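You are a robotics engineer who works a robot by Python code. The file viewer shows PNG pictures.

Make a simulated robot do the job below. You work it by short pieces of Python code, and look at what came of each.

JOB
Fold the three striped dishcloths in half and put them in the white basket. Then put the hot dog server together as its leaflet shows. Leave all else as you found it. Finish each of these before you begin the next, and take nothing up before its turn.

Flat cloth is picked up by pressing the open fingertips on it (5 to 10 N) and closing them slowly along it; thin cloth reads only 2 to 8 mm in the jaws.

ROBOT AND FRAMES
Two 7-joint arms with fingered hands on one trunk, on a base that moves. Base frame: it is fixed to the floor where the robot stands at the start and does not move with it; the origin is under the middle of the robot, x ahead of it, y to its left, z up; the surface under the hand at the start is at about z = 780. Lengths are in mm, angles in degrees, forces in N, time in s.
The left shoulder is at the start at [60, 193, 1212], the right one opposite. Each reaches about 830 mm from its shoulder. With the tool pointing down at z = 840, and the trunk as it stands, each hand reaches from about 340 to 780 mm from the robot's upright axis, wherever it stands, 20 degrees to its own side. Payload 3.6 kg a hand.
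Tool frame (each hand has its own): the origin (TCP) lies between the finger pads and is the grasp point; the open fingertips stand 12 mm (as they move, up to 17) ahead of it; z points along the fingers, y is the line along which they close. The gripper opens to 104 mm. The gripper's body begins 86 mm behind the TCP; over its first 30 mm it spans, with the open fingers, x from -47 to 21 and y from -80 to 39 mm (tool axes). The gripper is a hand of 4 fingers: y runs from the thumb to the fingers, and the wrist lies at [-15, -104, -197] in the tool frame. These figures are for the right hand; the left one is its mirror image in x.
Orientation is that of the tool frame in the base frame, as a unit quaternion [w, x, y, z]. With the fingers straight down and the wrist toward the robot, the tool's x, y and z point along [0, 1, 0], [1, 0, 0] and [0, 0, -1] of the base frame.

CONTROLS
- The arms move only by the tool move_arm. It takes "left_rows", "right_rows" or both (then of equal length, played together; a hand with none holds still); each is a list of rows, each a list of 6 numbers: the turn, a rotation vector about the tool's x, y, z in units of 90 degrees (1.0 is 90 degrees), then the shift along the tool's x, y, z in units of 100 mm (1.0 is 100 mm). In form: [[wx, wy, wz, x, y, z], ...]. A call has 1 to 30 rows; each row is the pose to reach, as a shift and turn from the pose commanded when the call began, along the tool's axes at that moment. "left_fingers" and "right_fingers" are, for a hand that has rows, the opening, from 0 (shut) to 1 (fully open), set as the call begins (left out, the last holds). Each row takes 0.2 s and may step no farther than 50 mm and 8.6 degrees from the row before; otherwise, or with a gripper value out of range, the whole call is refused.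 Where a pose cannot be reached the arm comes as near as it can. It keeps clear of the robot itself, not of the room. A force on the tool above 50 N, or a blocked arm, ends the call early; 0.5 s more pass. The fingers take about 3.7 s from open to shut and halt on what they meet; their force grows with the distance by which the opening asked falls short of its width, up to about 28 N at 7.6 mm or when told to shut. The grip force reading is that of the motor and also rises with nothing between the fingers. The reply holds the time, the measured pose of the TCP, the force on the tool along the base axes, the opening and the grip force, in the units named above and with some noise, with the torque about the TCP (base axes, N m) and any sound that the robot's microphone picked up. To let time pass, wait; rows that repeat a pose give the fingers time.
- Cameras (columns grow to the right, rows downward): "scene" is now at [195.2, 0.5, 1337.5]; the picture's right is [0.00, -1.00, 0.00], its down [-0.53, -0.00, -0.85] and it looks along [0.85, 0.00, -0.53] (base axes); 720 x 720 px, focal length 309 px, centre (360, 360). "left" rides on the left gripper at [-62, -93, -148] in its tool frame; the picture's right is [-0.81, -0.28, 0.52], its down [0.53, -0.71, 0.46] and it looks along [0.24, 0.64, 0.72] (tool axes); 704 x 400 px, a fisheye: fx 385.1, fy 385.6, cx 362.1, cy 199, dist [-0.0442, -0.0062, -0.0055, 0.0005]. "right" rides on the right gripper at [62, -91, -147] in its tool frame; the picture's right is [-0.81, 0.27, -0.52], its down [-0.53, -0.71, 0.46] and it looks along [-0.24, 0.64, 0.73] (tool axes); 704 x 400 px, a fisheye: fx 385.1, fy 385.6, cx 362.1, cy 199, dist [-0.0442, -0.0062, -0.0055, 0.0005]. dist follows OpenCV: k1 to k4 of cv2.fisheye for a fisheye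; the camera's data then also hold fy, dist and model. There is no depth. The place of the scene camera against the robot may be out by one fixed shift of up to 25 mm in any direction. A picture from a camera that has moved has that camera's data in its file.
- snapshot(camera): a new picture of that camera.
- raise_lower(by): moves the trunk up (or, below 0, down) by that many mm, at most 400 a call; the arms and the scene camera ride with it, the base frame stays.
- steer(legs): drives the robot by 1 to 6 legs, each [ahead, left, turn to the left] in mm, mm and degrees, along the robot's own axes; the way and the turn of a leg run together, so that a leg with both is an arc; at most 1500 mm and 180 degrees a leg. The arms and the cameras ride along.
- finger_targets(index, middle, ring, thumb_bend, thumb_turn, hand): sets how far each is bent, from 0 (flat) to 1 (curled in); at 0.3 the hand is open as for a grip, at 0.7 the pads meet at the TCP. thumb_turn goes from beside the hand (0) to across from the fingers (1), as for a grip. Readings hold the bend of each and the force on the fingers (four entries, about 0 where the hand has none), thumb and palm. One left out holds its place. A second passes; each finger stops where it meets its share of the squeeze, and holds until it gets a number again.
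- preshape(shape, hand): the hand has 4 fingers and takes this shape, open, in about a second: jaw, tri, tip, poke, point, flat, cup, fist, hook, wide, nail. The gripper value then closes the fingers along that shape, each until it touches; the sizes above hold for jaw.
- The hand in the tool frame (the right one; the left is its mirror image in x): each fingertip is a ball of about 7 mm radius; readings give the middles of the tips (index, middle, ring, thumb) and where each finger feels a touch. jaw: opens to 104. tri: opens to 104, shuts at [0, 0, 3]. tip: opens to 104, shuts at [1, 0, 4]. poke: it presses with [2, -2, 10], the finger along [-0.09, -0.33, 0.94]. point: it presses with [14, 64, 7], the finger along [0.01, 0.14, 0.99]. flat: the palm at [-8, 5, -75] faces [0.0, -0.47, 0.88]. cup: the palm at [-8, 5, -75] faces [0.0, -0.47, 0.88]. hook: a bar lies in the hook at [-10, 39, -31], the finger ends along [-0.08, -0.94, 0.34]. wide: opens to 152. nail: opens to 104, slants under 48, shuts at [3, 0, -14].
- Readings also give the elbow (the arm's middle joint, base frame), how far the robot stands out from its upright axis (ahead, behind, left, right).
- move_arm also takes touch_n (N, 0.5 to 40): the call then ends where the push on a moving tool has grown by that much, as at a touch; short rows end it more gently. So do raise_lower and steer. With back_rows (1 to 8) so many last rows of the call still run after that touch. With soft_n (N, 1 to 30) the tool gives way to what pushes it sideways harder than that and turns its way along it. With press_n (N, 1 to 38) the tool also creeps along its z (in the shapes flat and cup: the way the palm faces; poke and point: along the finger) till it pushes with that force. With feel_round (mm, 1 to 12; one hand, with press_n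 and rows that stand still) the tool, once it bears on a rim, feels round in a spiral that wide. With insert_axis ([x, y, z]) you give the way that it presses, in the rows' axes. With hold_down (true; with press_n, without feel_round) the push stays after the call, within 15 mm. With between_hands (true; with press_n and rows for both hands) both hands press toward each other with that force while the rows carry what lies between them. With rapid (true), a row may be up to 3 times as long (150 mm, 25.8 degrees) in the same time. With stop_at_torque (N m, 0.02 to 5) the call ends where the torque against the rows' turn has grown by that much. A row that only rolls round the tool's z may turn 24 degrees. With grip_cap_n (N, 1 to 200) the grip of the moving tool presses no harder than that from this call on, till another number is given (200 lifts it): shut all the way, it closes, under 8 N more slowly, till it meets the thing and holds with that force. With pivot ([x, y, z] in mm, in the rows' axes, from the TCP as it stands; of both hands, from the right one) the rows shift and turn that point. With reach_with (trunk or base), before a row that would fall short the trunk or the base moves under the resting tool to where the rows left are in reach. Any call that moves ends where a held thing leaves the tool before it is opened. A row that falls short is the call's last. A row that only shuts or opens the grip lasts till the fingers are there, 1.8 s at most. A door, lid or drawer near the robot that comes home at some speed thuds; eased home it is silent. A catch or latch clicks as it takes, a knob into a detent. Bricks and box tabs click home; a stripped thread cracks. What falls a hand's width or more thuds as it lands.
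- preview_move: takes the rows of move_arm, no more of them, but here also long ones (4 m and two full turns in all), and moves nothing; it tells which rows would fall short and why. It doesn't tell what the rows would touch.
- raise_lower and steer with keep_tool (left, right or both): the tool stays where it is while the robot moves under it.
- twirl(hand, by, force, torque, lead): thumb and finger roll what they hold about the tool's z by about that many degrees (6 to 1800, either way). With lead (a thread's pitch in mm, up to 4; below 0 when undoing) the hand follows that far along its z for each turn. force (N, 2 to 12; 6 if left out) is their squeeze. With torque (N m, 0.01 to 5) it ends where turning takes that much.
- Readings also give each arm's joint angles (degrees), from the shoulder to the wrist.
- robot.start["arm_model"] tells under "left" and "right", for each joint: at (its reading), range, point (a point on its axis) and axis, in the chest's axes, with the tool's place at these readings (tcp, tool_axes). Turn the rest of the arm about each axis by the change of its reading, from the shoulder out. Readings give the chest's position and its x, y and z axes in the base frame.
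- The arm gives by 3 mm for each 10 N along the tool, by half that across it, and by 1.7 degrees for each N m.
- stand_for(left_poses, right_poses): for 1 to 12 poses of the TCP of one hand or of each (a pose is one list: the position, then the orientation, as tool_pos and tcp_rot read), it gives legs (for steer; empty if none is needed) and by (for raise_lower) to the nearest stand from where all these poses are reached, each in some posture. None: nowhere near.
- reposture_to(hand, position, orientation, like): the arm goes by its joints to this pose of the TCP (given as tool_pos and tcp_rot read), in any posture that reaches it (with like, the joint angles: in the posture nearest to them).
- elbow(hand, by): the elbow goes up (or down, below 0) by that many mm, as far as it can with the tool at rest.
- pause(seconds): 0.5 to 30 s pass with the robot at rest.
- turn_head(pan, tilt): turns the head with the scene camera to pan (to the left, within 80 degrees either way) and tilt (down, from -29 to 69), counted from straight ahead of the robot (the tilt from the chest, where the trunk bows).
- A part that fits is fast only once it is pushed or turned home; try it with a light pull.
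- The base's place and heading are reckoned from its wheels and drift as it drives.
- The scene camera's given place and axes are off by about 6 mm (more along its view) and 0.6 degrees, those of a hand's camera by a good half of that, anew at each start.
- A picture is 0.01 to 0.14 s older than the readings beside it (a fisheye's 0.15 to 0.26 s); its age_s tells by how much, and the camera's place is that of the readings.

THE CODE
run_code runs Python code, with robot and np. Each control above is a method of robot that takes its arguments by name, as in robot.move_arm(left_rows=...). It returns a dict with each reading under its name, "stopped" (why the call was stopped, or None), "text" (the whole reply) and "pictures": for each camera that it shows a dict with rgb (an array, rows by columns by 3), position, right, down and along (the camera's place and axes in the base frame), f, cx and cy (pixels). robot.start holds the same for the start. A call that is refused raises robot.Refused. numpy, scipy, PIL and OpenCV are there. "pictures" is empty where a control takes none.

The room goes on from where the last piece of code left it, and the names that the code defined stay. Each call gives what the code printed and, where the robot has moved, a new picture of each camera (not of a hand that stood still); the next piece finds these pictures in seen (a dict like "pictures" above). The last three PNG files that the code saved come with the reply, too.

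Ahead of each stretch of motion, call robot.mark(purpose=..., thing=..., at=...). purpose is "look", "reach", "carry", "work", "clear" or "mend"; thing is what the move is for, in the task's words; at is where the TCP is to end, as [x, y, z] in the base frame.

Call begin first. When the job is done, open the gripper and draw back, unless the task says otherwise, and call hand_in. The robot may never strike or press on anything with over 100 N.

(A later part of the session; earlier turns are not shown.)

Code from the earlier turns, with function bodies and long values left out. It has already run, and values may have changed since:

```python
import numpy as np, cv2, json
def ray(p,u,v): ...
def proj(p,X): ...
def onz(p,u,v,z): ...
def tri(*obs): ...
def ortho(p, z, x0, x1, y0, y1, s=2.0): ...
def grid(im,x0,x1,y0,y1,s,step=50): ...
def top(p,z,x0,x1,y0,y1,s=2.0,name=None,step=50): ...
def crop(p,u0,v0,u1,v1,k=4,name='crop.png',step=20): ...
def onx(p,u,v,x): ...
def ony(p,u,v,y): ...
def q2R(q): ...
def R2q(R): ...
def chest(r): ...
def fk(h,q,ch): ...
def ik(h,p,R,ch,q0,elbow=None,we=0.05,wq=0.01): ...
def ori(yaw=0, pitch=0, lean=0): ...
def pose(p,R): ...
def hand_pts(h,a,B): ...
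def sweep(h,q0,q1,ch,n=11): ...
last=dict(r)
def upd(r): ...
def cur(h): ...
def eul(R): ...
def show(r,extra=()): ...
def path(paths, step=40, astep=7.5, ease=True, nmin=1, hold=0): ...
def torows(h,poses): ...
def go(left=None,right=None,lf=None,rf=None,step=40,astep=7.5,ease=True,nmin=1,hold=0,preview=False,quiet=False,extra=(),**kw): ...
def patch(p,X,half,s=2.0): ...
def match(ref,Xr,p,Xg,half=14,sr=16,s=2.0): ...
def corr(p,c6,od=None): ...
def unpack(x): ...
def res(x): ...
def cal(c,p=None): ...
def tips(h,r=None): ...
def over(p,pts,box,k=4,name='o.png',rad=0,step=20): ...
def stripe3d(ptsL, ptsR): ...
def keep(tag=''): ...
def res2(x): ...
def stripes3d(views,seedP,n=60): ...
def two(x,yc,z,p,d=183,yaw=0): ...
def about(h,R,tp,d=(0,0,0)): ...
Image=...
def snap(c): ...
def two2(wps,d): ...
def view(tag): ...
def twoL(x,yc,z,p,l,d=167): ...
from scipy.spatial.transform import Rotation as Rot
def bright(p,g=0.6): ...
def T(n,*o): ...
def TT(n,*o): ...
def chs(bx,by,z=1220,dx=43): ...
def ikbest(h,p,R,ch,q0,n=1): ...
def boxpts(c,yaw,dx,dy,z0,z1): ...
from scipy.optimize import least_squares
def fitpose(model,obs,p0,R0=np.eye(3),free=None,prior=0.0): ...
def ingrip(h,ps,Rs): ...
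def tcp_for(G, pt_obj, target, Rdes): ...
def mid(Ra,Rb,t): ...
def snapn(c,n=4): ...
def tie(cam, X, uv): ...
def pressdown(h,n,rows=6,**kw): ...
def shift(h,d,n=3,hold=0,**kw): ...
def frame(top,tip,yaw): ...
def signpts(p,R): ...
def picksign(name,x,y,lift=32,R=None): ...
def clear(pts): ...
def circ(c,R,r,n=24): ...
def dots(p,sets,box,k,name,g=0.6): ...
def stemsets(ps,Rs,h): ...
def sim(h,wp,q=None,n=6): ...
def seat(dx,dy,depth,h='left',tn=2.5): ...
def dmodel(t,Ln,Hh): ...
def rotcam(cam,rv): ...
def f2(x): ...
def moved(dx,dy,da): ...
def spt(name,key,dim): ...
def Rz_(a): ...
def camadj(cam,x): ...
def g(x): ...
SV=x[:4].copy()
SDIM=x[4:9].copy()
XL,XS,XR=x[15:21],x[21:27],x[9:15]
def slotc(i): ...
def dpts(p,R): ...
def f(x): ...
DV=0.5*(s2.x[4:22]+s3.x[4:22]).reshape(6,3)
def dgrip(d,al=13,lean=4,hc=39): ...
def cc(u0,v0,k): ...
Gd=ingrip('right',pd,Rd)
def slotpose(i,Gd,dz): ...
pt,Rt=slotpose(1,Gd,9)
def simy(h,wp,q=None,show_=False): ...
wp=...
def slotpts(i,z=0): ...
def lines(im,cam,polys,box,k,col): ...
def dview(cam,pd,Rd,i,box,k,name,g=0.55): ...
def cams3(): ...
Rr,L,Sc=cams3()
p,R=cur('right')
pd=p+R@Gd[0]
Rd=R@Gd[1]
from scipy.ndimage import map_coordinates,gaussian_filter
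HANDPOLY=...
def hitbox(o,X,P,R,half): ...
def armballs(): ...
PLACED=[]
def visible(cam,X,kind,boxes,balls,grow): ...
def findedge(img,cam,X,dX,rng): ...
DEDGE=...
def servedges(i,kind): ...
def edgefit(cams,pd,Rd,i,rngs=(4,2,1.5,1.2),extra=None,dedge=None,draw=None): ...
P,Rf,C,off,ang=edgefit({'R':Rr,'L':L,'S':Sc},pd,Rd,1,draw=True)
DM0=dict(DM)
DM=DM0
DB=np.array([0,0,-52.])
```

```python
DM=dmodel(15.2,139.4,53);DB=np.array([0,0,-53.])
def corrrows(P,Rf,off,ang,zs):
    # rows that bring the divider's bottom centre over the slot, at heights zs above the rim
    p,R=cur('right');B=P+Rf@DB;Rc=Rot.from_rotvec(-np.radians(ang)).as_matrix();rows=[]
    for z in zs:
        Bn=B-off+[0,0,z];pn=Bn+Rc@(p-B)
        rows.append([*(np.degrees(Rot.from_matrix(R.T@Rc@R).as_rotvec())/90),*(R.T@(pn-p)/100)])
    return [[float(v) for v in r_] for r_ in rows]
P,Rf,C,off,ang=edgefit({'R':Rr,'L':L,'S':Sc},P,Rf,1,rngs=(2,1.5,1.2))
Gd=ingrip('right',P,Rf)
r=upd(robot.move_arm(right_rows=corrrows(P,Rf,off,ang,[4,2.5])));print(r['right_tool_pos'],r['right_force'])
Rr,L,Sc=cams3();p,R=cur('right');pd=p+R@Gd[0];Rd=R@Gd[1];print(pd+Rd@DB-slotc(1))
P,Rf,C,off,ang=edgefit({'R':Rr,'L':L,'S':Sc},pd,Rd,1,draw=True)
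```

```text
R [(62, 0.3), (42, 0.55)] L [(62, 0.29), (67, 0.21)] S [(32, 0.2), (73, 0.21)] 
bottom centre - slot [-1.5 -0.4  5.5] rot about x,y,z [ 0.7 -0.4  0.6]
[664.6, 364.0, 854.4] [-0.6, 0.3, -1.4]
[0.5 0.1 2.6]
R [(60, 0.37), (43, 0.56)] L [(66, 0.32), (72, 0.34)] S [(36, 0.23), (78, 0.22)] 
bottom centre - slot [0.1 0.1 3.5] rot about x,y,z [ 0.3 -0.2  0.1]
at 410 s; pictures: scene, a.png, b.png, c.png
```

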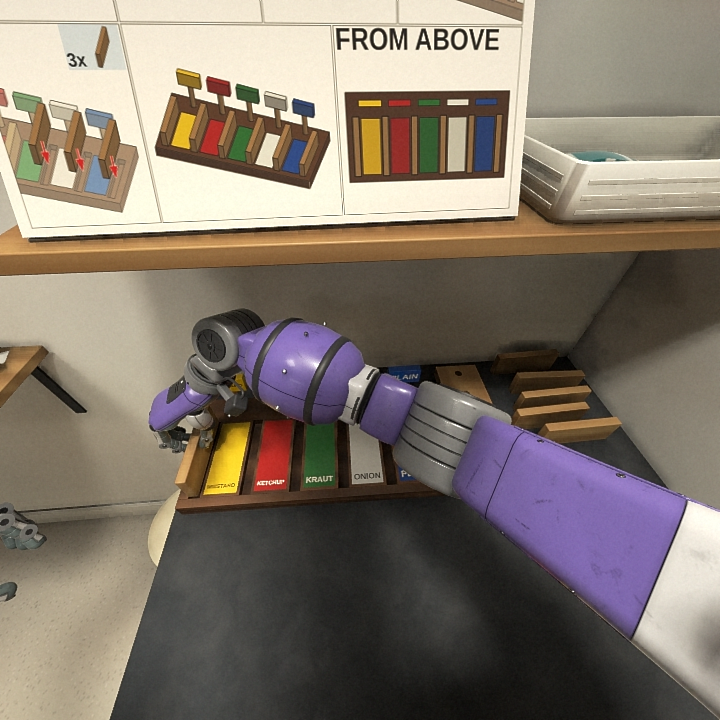

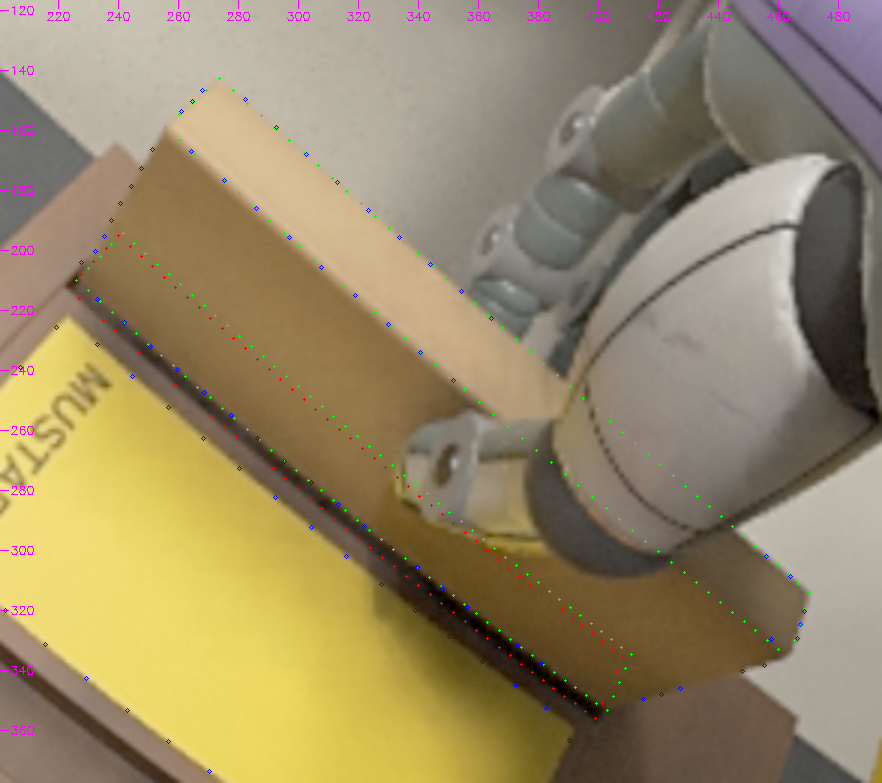

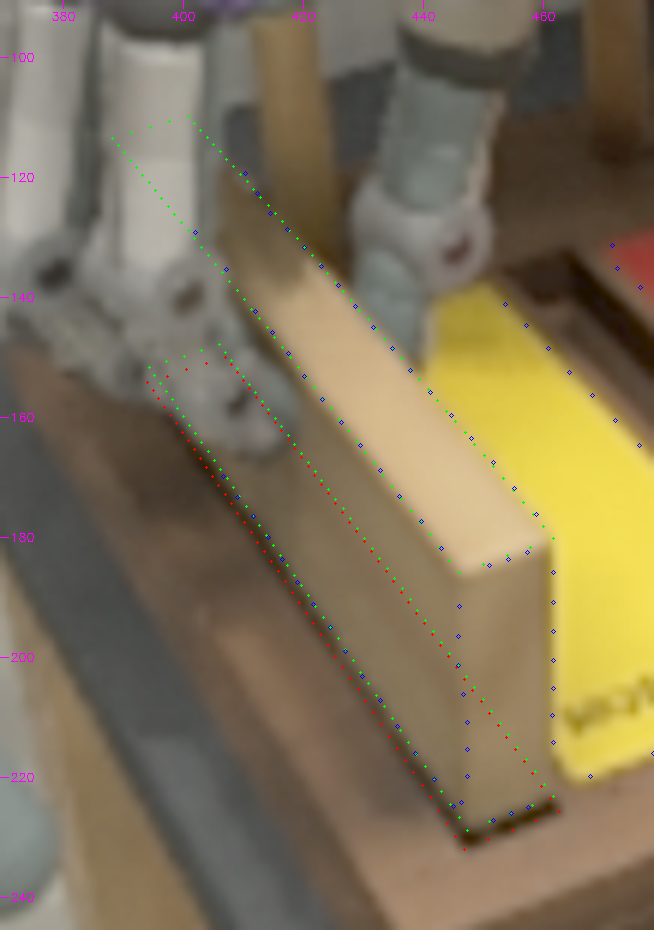

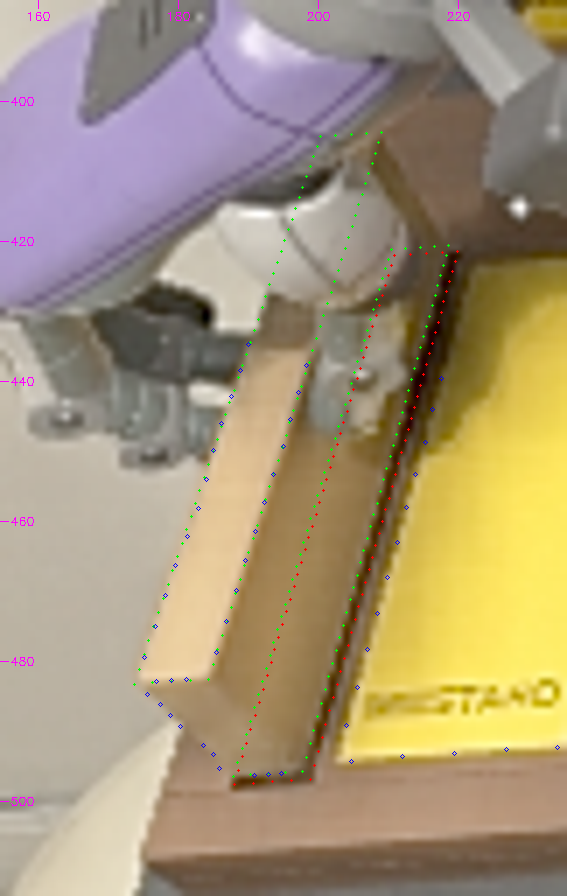

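```python
Gd=ingrip('right',P,Rf)
def dinsert(P,Rf,off,ang,zs=(1,-1.5,-5,-9,-12,-15),tn=3):
    r=upd(robot.move_arm(right_rows=corrrows(P,Rf,off,ang,list(zs)),touch_n=tn))
    print(r['stopped'],r['right_tool_pos'],r['right_force'],r['right_moment'],r['right_finger forces'],r.get('sound'))
    return r
robot.mark(purpose='carry',thing='divider',at=[664.5,364,839])
dinsert(P,Rf,off,ang)
Rr,L,Sc=cams3();p,R=cur('right');pd=p+R@Gd[0];Rd=R@Gd[1];print(pd+Rd@DB-slotc(1))
dview(Rr,pd,Rd,1,(190,130,490,400),4,'a.png');dview(L,pd,Rd,1,(360,90,500,250),7,'b.png')
```

```text
stopped in row 6 (right hand): the force on the tool changed by as much as was asked; the commanded pose now lies on the row's line, as far along as the tool got [664.6, 364.3, 838.7] [-0.3, 0.1, 0.0] [0.0, -0.04, -0.01] [11.3, 8.6, 0.0, 0.0, 20.2, 0.1] None
[ -0.2   0.1 -12.2]
at 411 s; pictures: scene, right, a.png, b.png
```

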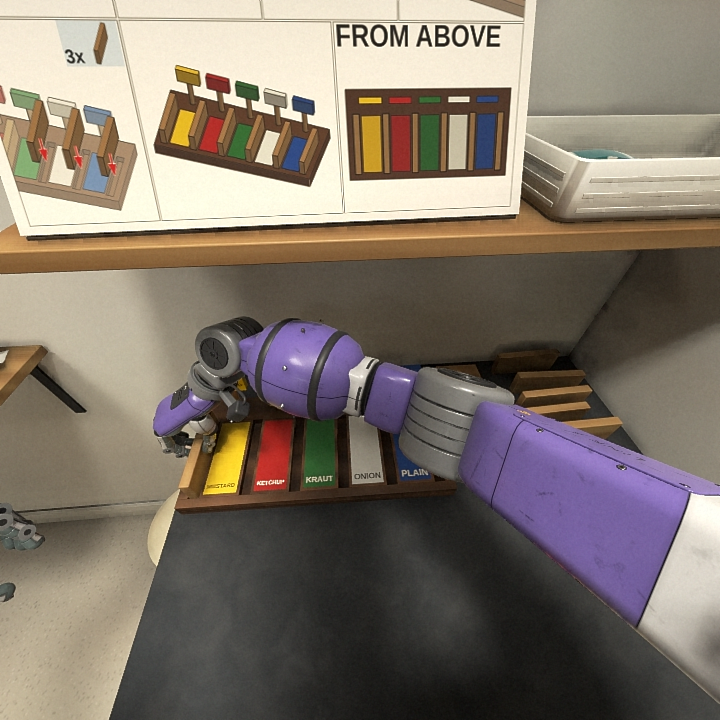

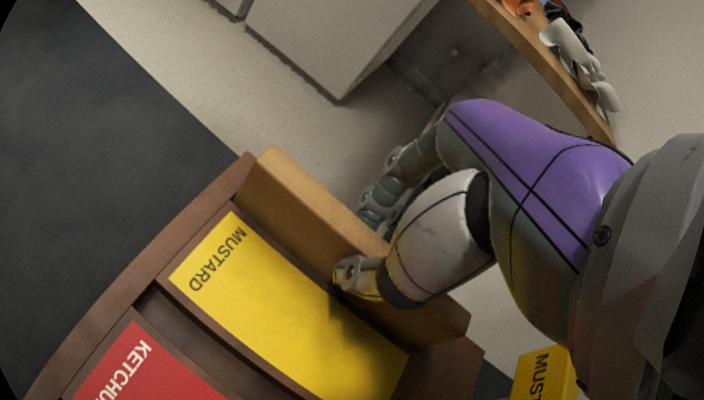

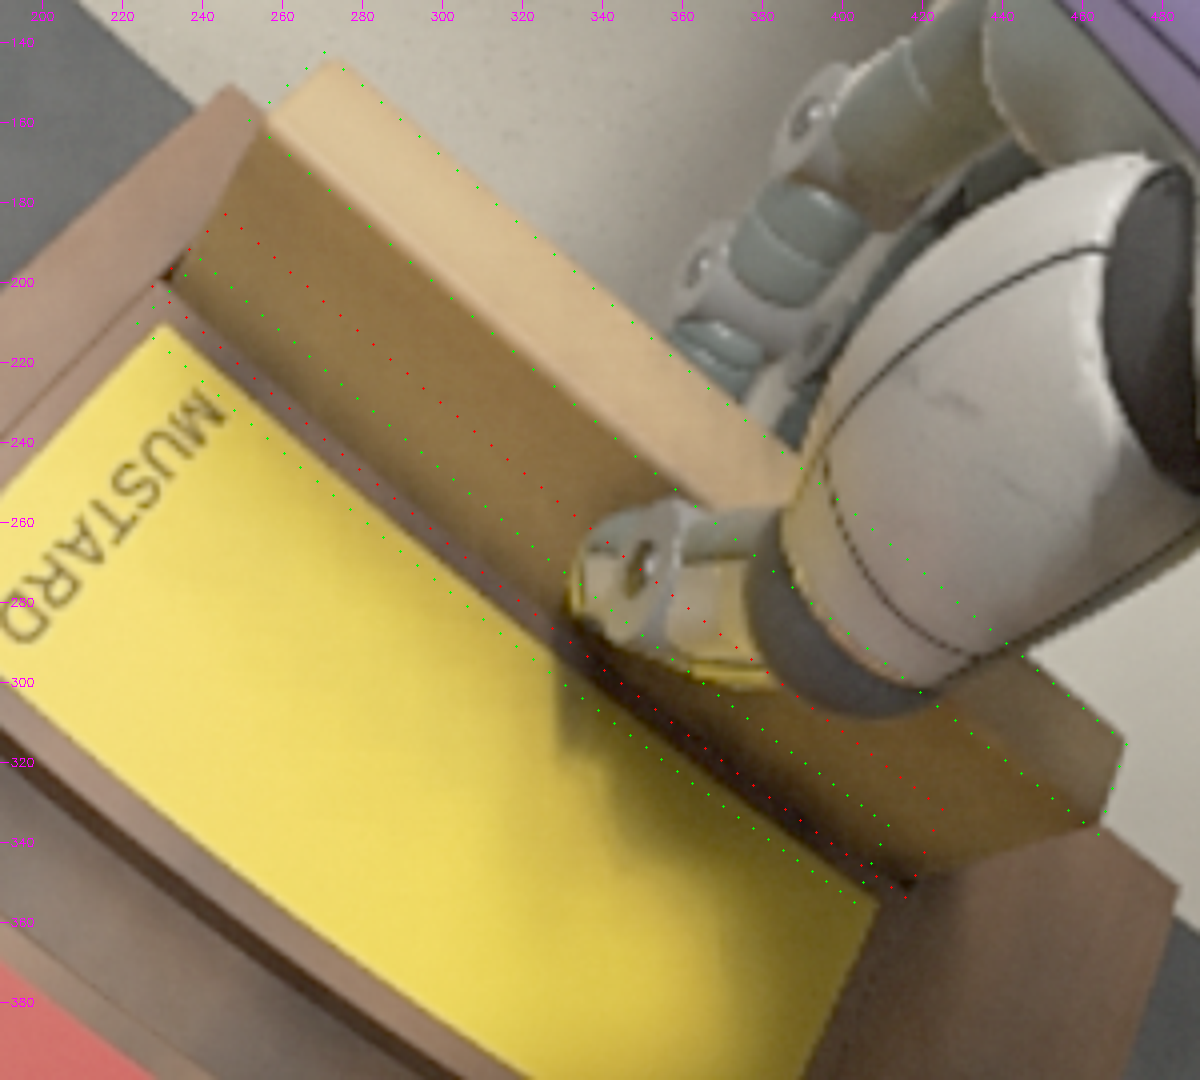

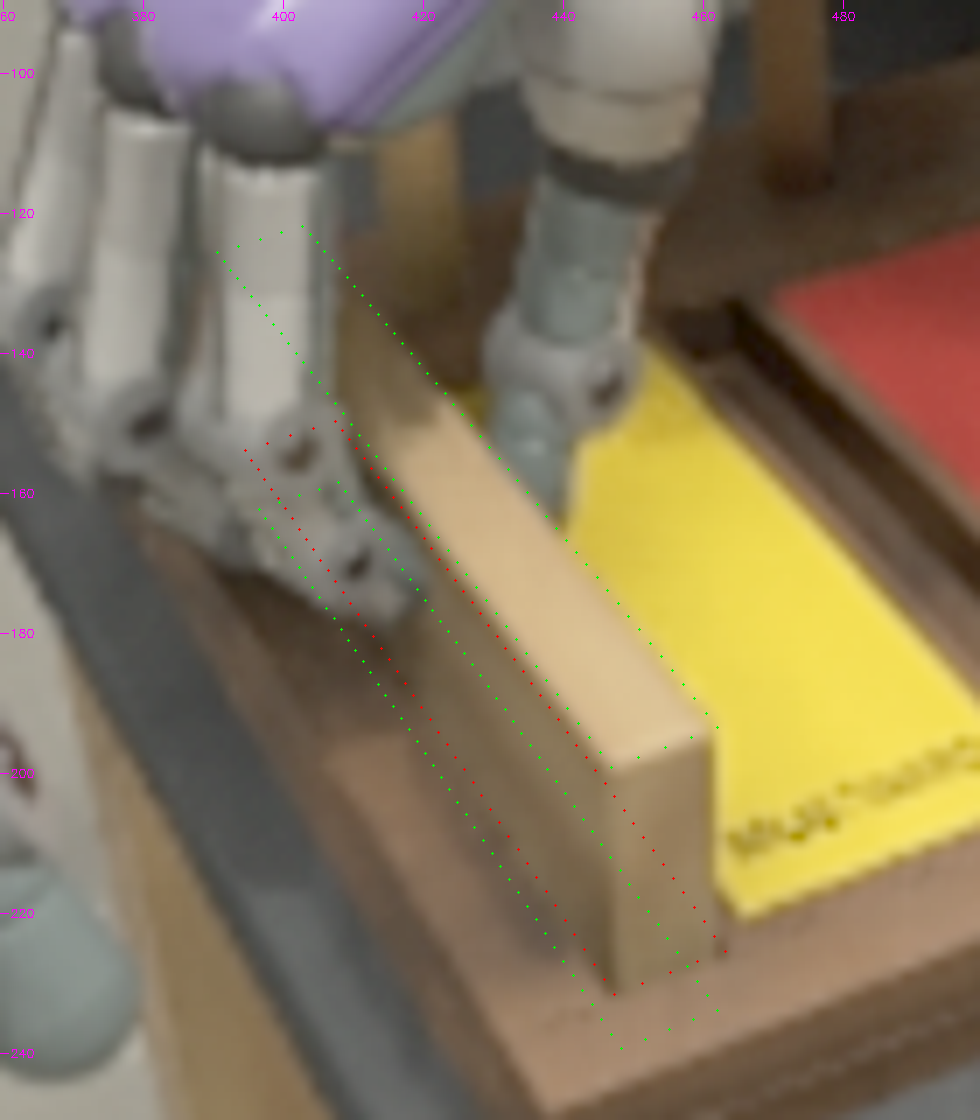

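```python
PLACED.append((slotc(1)+[0,0,53-12.2],Rz_(90+SV[3])))
pg,Rg,op=dgrip(DV[1]);print(pg,op)
robot.mark(purpose='clear',thing='divider',at=[664,364,872])
r=shift('right',(0,0,0),1,1,right_fingers=0.39);print(r['right_joint angles'],r['right_elbow'],r['right_fingertips'])
p,R=cur('right')
def retpath(p,R,pg,Rg,a=.14,b=.58,c=.92):
    wp=[(p+[0,0,18],R),(p+[-2,-8,34],R)]
    y0=p[1]-8;y1=pg[1]
    for t,s_ in ((.24,a),(.53,b),(.8,c)):
        wp.append(((650+(pg[0]-650)*max(0,t*1.9-.6),y0+(y1-y0)*t,876),mid(R,Rg,s_)))
    return wp+[(pg+[0,8,44],Rg),(pg+[0,0,30],Rg)]
wp=retpath(p,R,pg,Rg);simy('right',wp,show_=True);
```

```text
[ 647.3 -312.5  823.4] 0.39166228181452034
t 413.2 None pos [664.6, 364.3, 838.6] F [-0.4, 0.4, -0.2] M [-0.03, -0.05, -0.02] w 40.9 ff [0.1, 0.0, 0.0, 0.1, 0.1, 0.0] {'right_mean force': [-0.35, 0.26, 0.03]}
[80.4, -1.7, -65.9, 58.4, 72.9, -60.7, -42.3] [551.0, 12.0, 1050.0] [[5.3, 26.7, 4.2], [-11.2, 27.0, 3.9], [-27.0, 28.6, 1.2], [-0.1, -27.5, 3.1]]
[664. 364. 861.] [ 82.  -1. -66.  62.  73. -63. -39.] [ 557.    7. 1057.]
[660. 339. 874.] [ 81.   6. -65.  73.  71. -64. -33.] [ 562.  -27. 1051.]
[656. 300. 875.] [ 78.  13. -64.  84.  68. -64. -26.] [ 560.  -71. 1040.]
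[653. 256. 876.] [ 75.  22. -63.  94.  66. -64. -22.] [ 552. -119. 1033.]
[650. 212. 876.] [ 72.  30. -61. 102.  65. -63. -19.] [ 539. -163. 1032.]
[650. 176. 876.] [ 68.  37. -59. 109.  62. -61. -13.] [ 522. -201. 1032.]
[650. 142. 876.] [ 63.  43. -56. 116.  56. -59.  -6.] [ 501. -234. 1033.]
[649. 110. 876.] [ 58.  49. -53. 121.  50. -57.   2.] [ 479. -263. 1037.]
[649.  79. 876.] [ 53.  54. -49. 125.  44. -54.  10.] [ 457. -288. 1044.]
[649.  47. 876.] [ 46.  59. -45. 129.  37. -52.  18.] [ 434. -311. 1055.]
[649.  13. 876.] [ 39.  65. -41. 132.  31. -49.  28.] [ 412. -333. 1072.]
[649. -24. 876.] [ 31.  71. -36. 134.  23. -46.  39.] [ 392. -352. 1097.]
[648. -63. 876.] [ 21.  78. -31. 135.  13. -43.  55.] [ 379. -369. 1132.]
[ 648. -104.  876.] [ 16.  88. -32. 135.  -0. -41.  77.] [ 380. -378. 1181.]
[ 648. -144.  876.] [ 17.  95. -39. 134. -12. -42.  97.] [ 384. -378. 1221.]
[ 648. -184.  876.] [ 18. 100. -45. 133. -19. -44. 111.] [ 384. -376. 1246.]
[ 647. -228.  875.] [ 21. 105. -52. 129. -28. -40. 124.] [ 380. -374. 1270.]
[ 647. -271.  873.] [ 24. 107. -59. 124. -36. -37. 135.] [ 374. -373. 1282.]
[ 647. -303.  868.] [ 25. 108. -62. 119. -42. -36. 142.] [ 371. -373. 1283.]
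[ 647. -312.  853.] [ 25. 105. -63. 116. -45. -36. 144.] [ 371. -376. 1270.]
20 rows; elbow ymin -378 hand ymin -375 shelf 51.0 err 0.0 q [ 25. 105. -63. 116. -45. -36. 144.] elb [ 371. -376. 1270.]
at 413 s; pictures: scene, right
```

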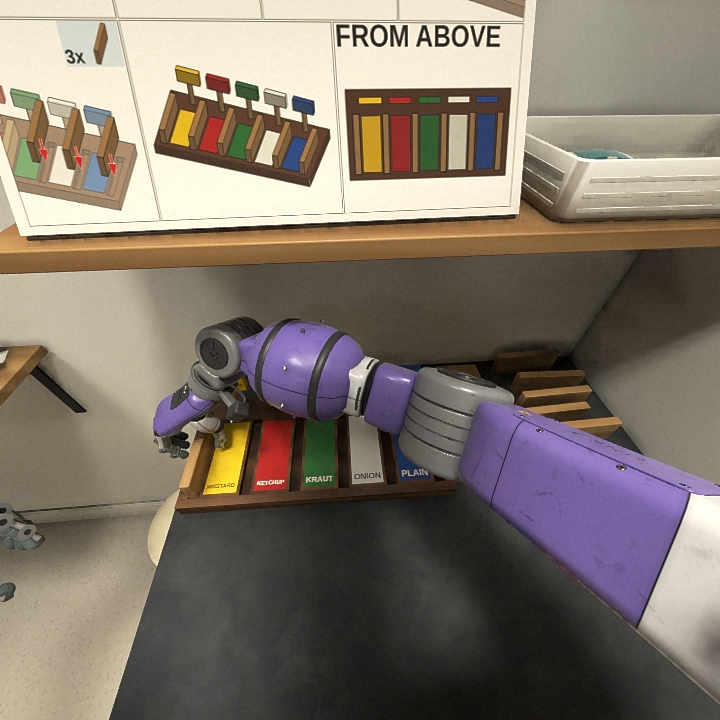

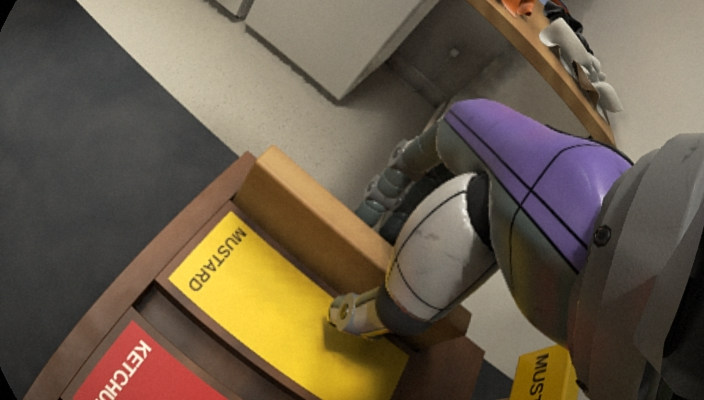

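```python
HP2=np.array([(6,28,4,8),(-12,28,4,8),(-27,29,1,8),(0,-29,3,8),(6,38,-10,10),(-27,40,-12,10),(6,45,-32,11),(-27,48,-35,11),(4,-36,-15,12),(-5,-35,-60,28),(-11,20,-80,36),(-13,-15,-100,40),(-13,-50,-125,40),(62,-91,-147,28),(-15,-104,-197,60)],float)
def sweep2(qa,qb,n=15,pr=True):
    ch=chest(last);m=[]
    for t in np.linspace(0,1,n):
        q=np.array(qa)*(1-t)+np.array(qb)*t;a,B,pts=fk('right',q,ch);P=HP2[:,:3]@B.T+a;r_=HP2[:,3]
        ds=min(np.linalg.norm(np.maximum(0,np.maximum([752,-28,780]-X,X-[770,356,902])))-rr for X,rr in zip(P,r_))
        m.append([(P[:,2]-r_).min(),ds,(P[:,1]-r_).min(),pts[3][1],clear(pts),(P[:,0]+r_).max()])
        if pr: print(np.round(a),eul(B),'zmin,signs,ymin,elb_y,shelf,xmax',np.round(m[-1]))
    m=np.array(m);print('min z',round(m[:,0].min()),'signs',round(m[:,1].min()),'hand y',round(m[:,2].min()),'elbow y',round(m[:,3].min()),'shelf',m[:,4].min(),'xmax',round(m[:,5].max()))
qa=simy('right',[(p+[0,0,18],R),(p+[-6,-20,40],R)])
qb,e1,e2,pts=ik('right',pg+[0,0,40],Rg,chest(last),np.array([0,25,35,120,42,-48,-8.]));print(np.round(qb),np.round(pts[3]))
sweep2(qa,qb)
```

```text
2 rows; elbow ymin -18 hand ymin 187 shelf 47.0 err 0.0 q [ 82.   4. -65.  71.  73. -65. -35.] elb [ 563.  -18. 1056.]
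[ -8.  28.  43. 117.  49. -50. -13.] [ 210. -262.  976.]
[659. 344. 879.] [100.    0.8   0.4] zmin,signs,ymin,elb_y,shelf,xmax [867.  62. 182. -18.  47. 750.]
[657. 342. 880.] [94.8  7.3 -3.4] zmin,signs,ymin,elb_y,shelf,xmax [865.  61. 157. -32.  60. 753.]
[663. 331. 880.] [89.1 12.7 -7.3] zmin,signs,ymin,elb_y,shelf,xmax [863.  50. 126. -48.  75. 757.]
[674. 312. 877.] [ 82.9  17.  -11.1] zmin,signs,ymin,elb_y,shelf,xmax [858.  31.  91. -64.  92. 759.]
[688. 283. 871.] [ 75.9  19.9 -14.6] zmin,signs,ymin,elb_y,shelf,xmax [851.  10.  50. -82. 109. 759.]
[704. 245. 861.] [ 68.3  21.6 -17.7] zmin,signs,ymin,elb_y,shelf,xmax [ 840.  -11.    6. -100.  127.  768.]
[717. 199. 848.] [ 60.1  22.1 -20. ] zmin,signs,ymin,elb_y,shelf,xmax [ 827.  -16.  -41. -118.  143.  781.]
[727. 144. 834.] [ 51.5  21.6 -21.3] zmin,signs,ymin,elb_y,shelf,xmax [ 813.  -32.  -90. -137.  158.  792.]
[731.  83. 820.] [ 42.6  20.3 -21.4] zmin,signs,ymin,elb_y,shelf,xmax [ 800.  -36. -140. -156.  168.  796.]
[729.  16. 809.] [ 33.8  18.7 -20.1] zmin,signs,ymin,elb_y,shelf,xmax [ 790.  -29. -189. -175.  173.  792.]
[721. -53. 804.] [ 25.6  17.2 -17.5] zmin,signs,ymin,elb_y,shelf,xmax [ 785.    1. -236. -194.  173.  782.]
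[ 708. -123.  805.] [ 18.1  16.1 -13.5] zmin,signs,ymin,elb_y,shelf,xmax [ 787.   74. -280. -212.  170.  765.]
[ 690. -191.  815.] [11.5 15.7 -8.5] zmin,signs,ymin,elb_y,shelf,xmax [ 797.  146. -319. -230.  165.  743.]
[ 669. -255.  835.] [ 5.9 16.  -2.6] zmin,signs,ymin,elb_y,shelf,xmax [ 816.  214. -353. -246.  159.  719.]
[ 647. -312.  863.] [ 1.2 17.   4. ] zmin,signs,ymin,elb_y,shelf,xmax [ 844.  273. -380. -262.  153.  694.]
min z 785 signs -36 hand y -380 elbow y -262 shelf 47.0 xmax 796
at 413 s; pictures: none, as the robot has not moved
```

```python
def retpath(p,R,pg,Rg,yw=(.3,.7,.95),pit=(12,22,22),ln=(0,0,0),xs=(650,660,660),zc=880):
    wp=[(p+[0,0,18],R),(p+[-2,-8,34],R)]
    y0=p[1]-8;y1=pg[1];e0=eul(R);e1=eul(Rg)
    for t,s_,pp,l_,x_ in zip((.24,.53,.8),yw,pit,ln,xs):
        wp.append(((x_,y0+(y1-y0)*t,zc),ori(e0[0]+(e1[0]-e0[0])*s_,pp,l_)))
    return wp+[(pg+[0,8,44],Rg),(pg+[0,0,30],Rg)]
for yw in ((.3,.7,.95),(.45,.85,1),(.1,.35,.8)):
  for pit,ln in (((10,17,17),(0,2,4)),((20,32,25),(0,2,4)),((10,17,17),(15,20,10)),((10,17,17),(-12,-18,-6))):
    print(yw,pit,ln,end=' ');simy('right',retpath(p,R,pg,Rg,yw,pit,ln))
```

```text
(0.3, 0.7, 0.95) (10, 17, 17) (0, 2, 4) 20 rows; elbow ymin -369 hand ymin -375 shelf 53.0 err 0.0 q [-39.  57.  37. 116.  23. -22.  43.] elb [ 226. -368. 1121.]
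(0.3, 0.7, 0.95) (20, 32, 25) (0, 2, 4) 21 rows; elbow ymin -347 hand ymin -375 shelf 55.0 err 0.0 q [-30.  49.  36. 116.  36. -28.  22.] elb [ 210. -347. 1081.]
(0.3, 0.7, 0.95) (10, 17, 17) (15, 20, 10) 20 rows; elbow ymin -379 hand ymin -375 shelf 51.0 err 0.0 q [ 16. 107. -57. 116. -46. -38. 148.] elb [ 384. -371. 1277.]
(0.3, 0.7, 0.95) (10, 17, 17) (-12, -18, -6) 21 rows; elbow ymin -359 hand ymin -375 shelf 54.0 err 0.0 q [-34.  53.  36. 116.  31. -25.  31.] elb [ 217. -358. 1100.]
(0.45, 0.85, 1) (10, 17, 17) (0, 2, 4) 22 rows; elbow ymin -377 hand ymin -375 shelf 52.0 err 0.0 q [-44.  61.  38. 116.  14. -21.  56.] elb [ 236. -376. 1140.]
(0.45, 0.85, 1) (20, 32, 25) (0, 2, 4) 22 rows; elbow ymin -367 hand ymin -375 shelf 54.0 err 0.0 q [-38.  56.  37. 116.  24. -23.  42.] elb [ 225. -367. 1119.]
(0.45, 0.85, 1) (10, 17, 17) (15, 20, 10) 22 rows; elbow ymin -378 hand ymin -375 shelf 50.0 err 0.0 q [ 24. 105. -63. 116. -45. -36. 145.] elb [ 372. -376. 1271.]
(0.45, 0.85, 1) (10, 17, 17) (-12, -18, -6) 23 rows; elbow ymin -367 hand ymin -375 shelf 53.0 err 0.0 q [-38.  56.  36. 116.  24. -23.  41.] elb [ 224. -366. 1118.]
(0.1, 0.35, 0.8) (10, 17, 17) (0, 2, 4) 21 rows; elbow ymin -379 hand ymin -375 shelf 53.0 err 0.0 q [-29.  48.  36. 116.  37. -28.  20.] elb [ 209. -345. 1076.]
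(0.1, 0.35, 0.8) (20, 32, 25) (0, 2, 4) 21 rows; elbow ymin -389 hand ymin -375 shelf 56.0 err 4.4 q [-66.  70.  48. 116. 164.  21. -84.] elb [ 275. -389. 1193.]
(0.1, 0.35, 0.8) (10, 17, 17) (15, 20, 10) 21 rows; elbow ymin -373 hand ymin -375 shelf 52.0 err 0.0 q [-33.  52.  36. 116.  33. -26.  28.] elb [ 214. -355. 1094.]
(0.1, 0.35, 0.8) (10, 17, 17) (-12, -18, -6) 21 rows; elbow ymin -378 hand ymin -375 shelf 53.0 err 0.0 q [ 16. 107. -57. 116. 134.  38. -32.] elb [ 384. -371. 1276.]
at 413 s; pictures: none, as the robot has not moved
```

```python
for pm,ym in (((640,130,905),60),((635,90,905),45),((630,120,910),45)):
    Rm=ori(ym,12,2)
    w1=[(p+[0,0,18],R),(p+[-2,-10,36],R),(np.array(pm,float),Rm)]
    qa=simy('right',w1)
    qb,e1,e2,pts=ik('right',pg+[0,0,46],Rg,chest(last),np.array([0,25,35,120,42,-48,-8.]));sweep2(qa,qb,pr=(pm[1]==120))
```

```text
9 rows; elbow ymin -262 hand ymin -53 shelf 38.0 err 0.0 q [ 54.  47. -48. 127.  42. -56.  14.] elb [ 467. -262. 1025.]
min z 850 signs 4 hand y -380 elbow y -264 shelf 53.0 xmax 778
10 rows; elbow ymin -284 hand ymin -72 shelf 38.0 err 0.0 q [ 46.  51. -44. 135.  27. -62.  31.] elb [ 439. -284. 1024.]
min z 850 signs 8 hand y -380 elbow y -284 shelf 63.0 xmax 769
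10 rows; elbow ymin -255 hand ymin -42 shelf 34.0 err 0.0 q [ 49.  45. -47. 135.  24. -68.  33.] elb [ 453. -255. 1006.]
[630. 120. 910.] [45. 12.  2.] zmin,signs,ymin,elb_y,shelf,xmax [ 893.   73.  -47. -255.   78.  687.]
[643. 113. 913.] [43.4 13.3  0.6] zmin,signs,ymin,elb_y,shelf,xmax [ 896.   62.  -57. -254.   71.  700.]
[656. 102. 915.] [41.6 14.4 -0.8] zmin,signs,ymin,elb_y,shelf,xmax [ 897.   52.  -70. -253.   66.  713.]
[668.  87. 916.] [39.4 15.4 -1.9] zmin,signs,ymin,elb_y,shelf,xmax [ 897.   41.  -86. -253.   64.  726.]
[681.  68. 915.] [37.  16.2 -3. ] zmin,signs,ymin,elb_y,shelf,xmax [ 896.   30. -104. -254.   63.  738.]
[691.  45. 912.] [34.3 16.9 -3.8] zmin,signs,ymin,elb_y,shelf,xmax [ 893.   19. -124. -254.   65.  749.]
[700.  18. 908.] [31.3 17.4 -4.4] zmin,signs,ymin,elb_y,shelf,xmax [ 889.   10. -147. -255.   69.  757.]
[707. -13. 903.] [28.1 17.8 -4.7] zmin,signs,ymin,elb_y,shelf,xmax [ 883.    2. -172. -256.   75.  764.]
[711. -48. 896.] [24.7 17.9 -4.7] zmin,signs,ymin,elb_y,shelf,xmax [ 877.   10. -200. -257.   82.  766.]
[711. -86. 889.] [21.1 17.9 -4.4] zmin,signs,ymin,elb_y,shelf,xmax [ 870.   34. -228. -258.   90.  766.]
[ 708. -127.  882.] [17.3 17.8 -3.6] zmin,signs,ymin,elb_y,shelf,xmax [ 863.   76. -258. -260.  100.  761.]
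[ 700. -171.  876.] [13.3 17.6 -2.4] zmin,signs,ymin,elb_y,shelf,xmax [ 857.  122. -288. -261.  110.  751.]
[ 687. -217.  872.] [ 9.3 17.4 -0.8] zmin,signs,ymin,elb_y,shelf,xmax [ 852.  170. -319. -262.  122.  737.]
[ 670. -264.  869.] [ 5.3 17.2  1.4] zmin,signs,ymin,elb_y,shelf,xmax [ 850.  221. -350. -263.  134.  718.]
[ 647. -312.  869.] [ 1.2 17.   4. ] zmin,signs,ymin,elb_y,shelf,xmax [ 850.  273. -380. -264.  148.  694.]
min z 850 signs 2 hand y -380 elbow y -264 shelf 63.0 xmax 766
at 413 s; pictures: none, as the robot has not moved
```

```python
for pm,ym in (((590,70,900),35),((600,30,900),30),((610,0,895),28),((580,100,900),40)):
    Rm=ori(ym,16,2)
    w1=[(p+[0,0,18],R),(p+[-2,-10,36],R),(np.array(pm,float),Rm)]
    qa=simy('right',w1)
    qb,e1,e2,pts=ik('right',pg+[0,0,46],Rg,chest(last),np.array([0,25,35,120,42,-48,-8.]));sweep2(qa,qb,pr=(pm[1]==30))
```

```text
11 rows; elbow ymin -309 hand ymin -81 shelf 44.0 err 7.9 q [ 41.  58. -53. 144.   4. -64.  54.] elb [ 416. -309. 1038.]
min z 850 signs 17 hand y -380 elbow y -309 shelf 87.0 xmax 757
12 rows; elbow ymin -337 hand ymin -110 shelf 44.0 err 10.6 q [ 46.  68. -60. 144.   1. -59.  66.] elb [ 419. -337. 1087.]
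[608.  31. 893.] [30.4 15.9  1.6] zmin,signs,ymin,elb_y,shelf,xmax [ 874.   91. -116. -337.  137.  663.]
[623.  35. 898.] [30.8 16.7  2. ] zmin,signs,ymin,elb_y,shelf,xmax [ 878.   78. -113. -331.  125.  678.]
[638.  36. 902.] [30.8 17.4  2.1] zmin,signs,ymin,elb_y,shelf,xmax [ 883.   65. -112. -326.  114.  692.]
[653.  33. 907.] [30.3 18.   2.1] zmin,signs,ymin,elb_y,shelf,xmax [ 887.   53. -115. -320.  103.  707.]
[668.  26. 910.] [29.5 18.6  1.9] zmin,signs,ymin,elb_y,shelf,xmax [ 890.   42. -122. -315.   93.  721.]
[682.  13. 913.] [28.2 19.   1.5] zmin,signs,ymin,elb_y,shelf,xmax [ 892.   31. -133. -309.   85.  735.]
[694.  -4. 913.] [26.5 19.3  1.2] zmin,signs,ymin,elb_y,shelf,xmax [ 893.   22. -148. -304.   80.  747.]
[704. -27. 912.] [24.4 19.4  0.8] zmin,signs,ymin,elb_y,shelf,xmax [ 892.   16. -167. -299.   77.  757.]
[712. -55. 909.] [22.  19.4  0.4] zmin,signs,ymin,elb_y,shelf,xmax [ 889.   16. -190. -295.   78.  764.]
[715. -89. 904.] [19.3 19.3  0.3] zmin,signs,ymin,elb_y,shelf,xmax [ 884.   40. -216. -290.   81.  767.]
[ 714. -127.  898.] [16.2 19.   0.3] zmin,signs,ymin,elb_y,shelf,xmax [ 877.   76. -246. -285.   88.  765.]
[ 707. -169.  890.] [12.8 18.6  0.6] zmin,signs,ymin,elb_y,shelf,xmax [ 870.  118. -278. -280.   98.  758.]
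[ 695. -214.  882.] [ 9.2 18.1  1.3] zmin,signs,ymin,elb_y,shelf,xmax [ 862.  166. -311. -275.  111.  744.]
[ 675. -262.  875.] [ 5.3 17.6  2.4] zmin,signs,ymin,elb_y,shelf,xmax [ 855.  218. -346. -270.  128.  723.]
[ 647. -312.  869.] [ 1.2 17.   4. ] zmin,signs,ymin,elb_y,shelf,xmax [ 850.  273. -380. -264.  148.  694.]
min z 850 signs 16 hand y -380 elbow y -337 shelf 77.0 xmax 767
12 rows; elbow ymin -351 hand ymin -136 shelf 46.0 err 3.3 q [ 24.  69. -37. 144.   3. -55.  60.] elb [ 378. -351. 1083.]
min z 850 signs 34 hand y -380 elbow y -351 shelf 88.0 xmax 755
11 rows; elbow ymin -284 hand ymin -61 shelf 44.0 err 3.9 q [ 38.  50. -50. 144.   6. -66.  44.] elb [ 411. -284. 1007.]
min z 849 signs 16 hand y -380 elbow y -284 shelf 94.0 xmax 751
at 413 s; pictures: none, as the robot has not moved
```

```python
def simfrom(p0,R0,q,wp):
    sv={k:last[k] for k in ('right_tool_pos','right_tcp_rot')};qq=Rot.from_matrix(R0).as_quat()
    last['right_tool_pos']=list(p0);last['right_tcp_rot']=[qq[3],*qq[:3]]
    try: return simy('right',wp,q=q)
    finally: last.update(sv)
def lowerq(p0,R0,q,dz):
    ch=chest(last);_,_,pts=fk('right',q,ch);z0=pts[3][2];e=pts[3].copy()
    for k in range(60):
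        e=pts[3]+[0,0,np.sign(dz)*12];q,e1,e2,pts=ik('right',p0,R0,ch,q,elbow=e,we=0.05)
        if abs(pts[3][2]-z0)>=abs(dz): break
    print('  lowered to',np.round(q),np.round(pts[3]));return q
pm,Rm=np.array([660,90,880.]),ori(55,10,2)
w1=[(p+[0,0,18],R),(p+[-2,-10,36],R),(pm,Rm)]
w2=[((660,-60,880),ori(25,17,3)),((655,-220,876),ori(6,17,4)),(pg+[0,8,44],Rg),(pg+[0,0,30],Rg)]
qa=simy('right',w1)
for dz in (-50,-80,-100):
    simfrom(pm,Rm,lowerq(pm,Rm,qa,dz),w2)
```

```text
10 rows; elbow ymin -283 hand ymin -82 shelf 51.0 err 0.0 q [ 51.  52. -47. 124.  42. -52.  15.] elb [ 454. -283. 1035.]
  lowered to [ 38.  41. -30. 124.  42. -62.   2.] [ 420. -251.  982.]
12 rows; elbow ymin -332 hand ymin -375 shelf 77.0 err 0.0 q [-25.  45.  36. 116.  41. -31.  12.] elb [ 204. -332. 1057.]
  lowered to [ 34.  34. -22. 124.  41. -68.  -6.] [ 401. -223.  955.]
12 rows; elbow ymin -298 hand ymin -375 shelf 77.0 err 0.0 q [-16.  36.  38. 116.  47. -40.  -2.] elb [ 201. -298. 1012.]
  lowered to [ 31.  26. -15. 124.  40. -74. -13.] [ 384. -191.  934.]
12 rows; elbow ymin -263 hand ymin -375 shelf 77.0 err 0.0 q [ -9.  28.  41. 116.  48. -47. -13.] elb [ 208. -263.  977.]
at 413 s; pictures: none, as the robot has not moved
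```

```python
robot.mark(purpose='reach',thing='divider',at=list(np.round(pg)))
r=go(right=w1,quiet=True);print(r['stopped'],r['right_elbow'],r['right_joint angles'])
r=upd(robot.elbow(hand='right',by=float(940-r['right_elbow'][2])));print(r['stopped'],r['right_elbow'],r['right_joint angles'],r['right_tool_pos'])
q=simy('right',w2)
assert fk('right',q,chest(last))[2][3][1]>-310
r=go(right=w2,extra=('fingertips',))
Rr=snapn('right',4)
allp=sum([dpts(np.array([d[0],d[1],833.3]),Rz_(d[2])) for d in DV[1:]],[])
over(bright(Rr),allp,(160,60,480,400),3,'a.png');
```

```text
None [456.0, -286.0, 1041.0] [52.0, 53.2, -49.0, 124.3, 41.6, -51.0, 16.2]
None [389.0, -205.0, 942.0] [31.5, 29.1, -17.6, 124.1, 40.5, -71.2, -10.0] [659.0, 89.8, 879.8]
12 rows; elbow ymin -278 hand ymin -375 shelf 78.0 err 0.0 q [-12.  31.  40. 116.  48. -44.  -9.] elb [ 204. -278.  992.]
t 420.1 stopped None | base [200.6, 104.6, 11.7] chest [241.4, 108.3, 1220.5] out [420.0, 260.0, 520.0, 540.0]
  left [486.2, 471.8, 934.9] ypl [-7.7  9.8 24. ] F [0.4, -0.1, 0.1] w 27.4 g 0.0 elb [90.0, 509.0, 1018.0] q [-6, 44, 36, 124, 87, -66, -8]
      fingertips [[-5.5, 20.9, 3.5], [11.3, 21.2, 3.4], [26.5, 21.1, -0.1], [0.8, -21.9, 2.6]]
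  right [645.9, -313.3, 853.9] ypl [ 1.1 17.   4.3] F [-0.3, 0.3, -0.1] w 40.9 g 0.0 elb [201.0, -288.0, 1002.0] q [-14, 34, 39, 116, 47, -42, -5]
      fingertips [[5.3, 26.7, 4.2], [-11.2, 27.0, 3.9], [-27.5, 27.4, 1.6], [-0.1, -27.5, 3.1]]
  * right joints allow a turn about the tool's z of [290.0, -200.0]
at 420 s; pictures: scene, right, a.png
```

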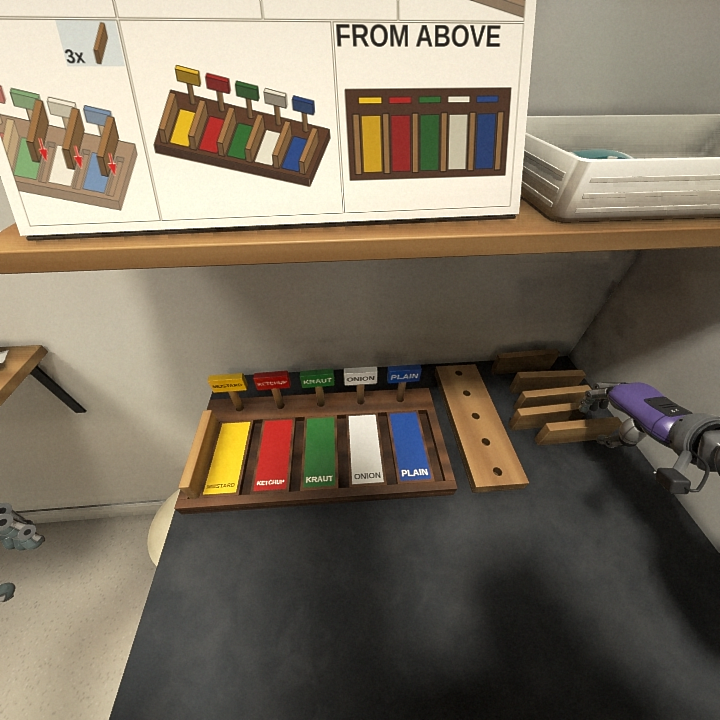

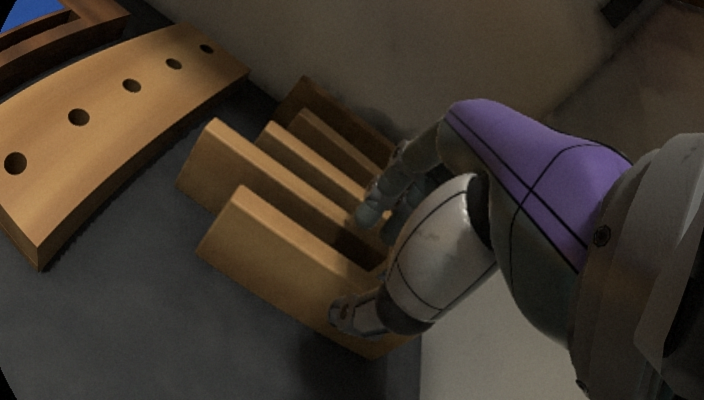

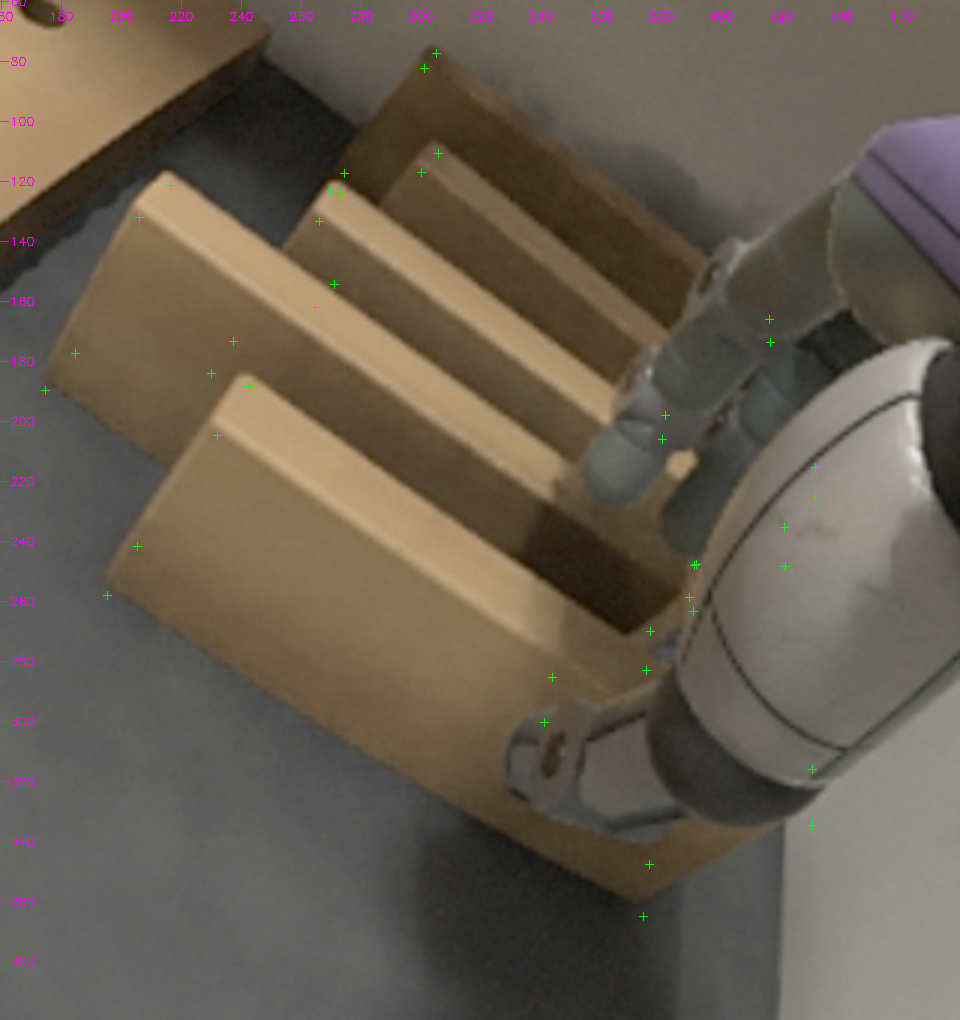

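```python
Rr=snapn('right',5)
crop(bright(Rr,0.5),165,105,305,270,6,'a.png');crop(bright(Rr,0.5),320,220,450,370,6,'b.png');
p,R=cur('right');print(p,Rr['position'],R.T@(Rr['position']-p),R.T@Rr['along'])
```

```text
[ 645.9 -313.3  853.9] [ 506.  -243.6  964.9] [  63.7  -98.6 -151.5] [-0.2  0.6  0.7]
at 420 s; pictures: a.png, b.png
```

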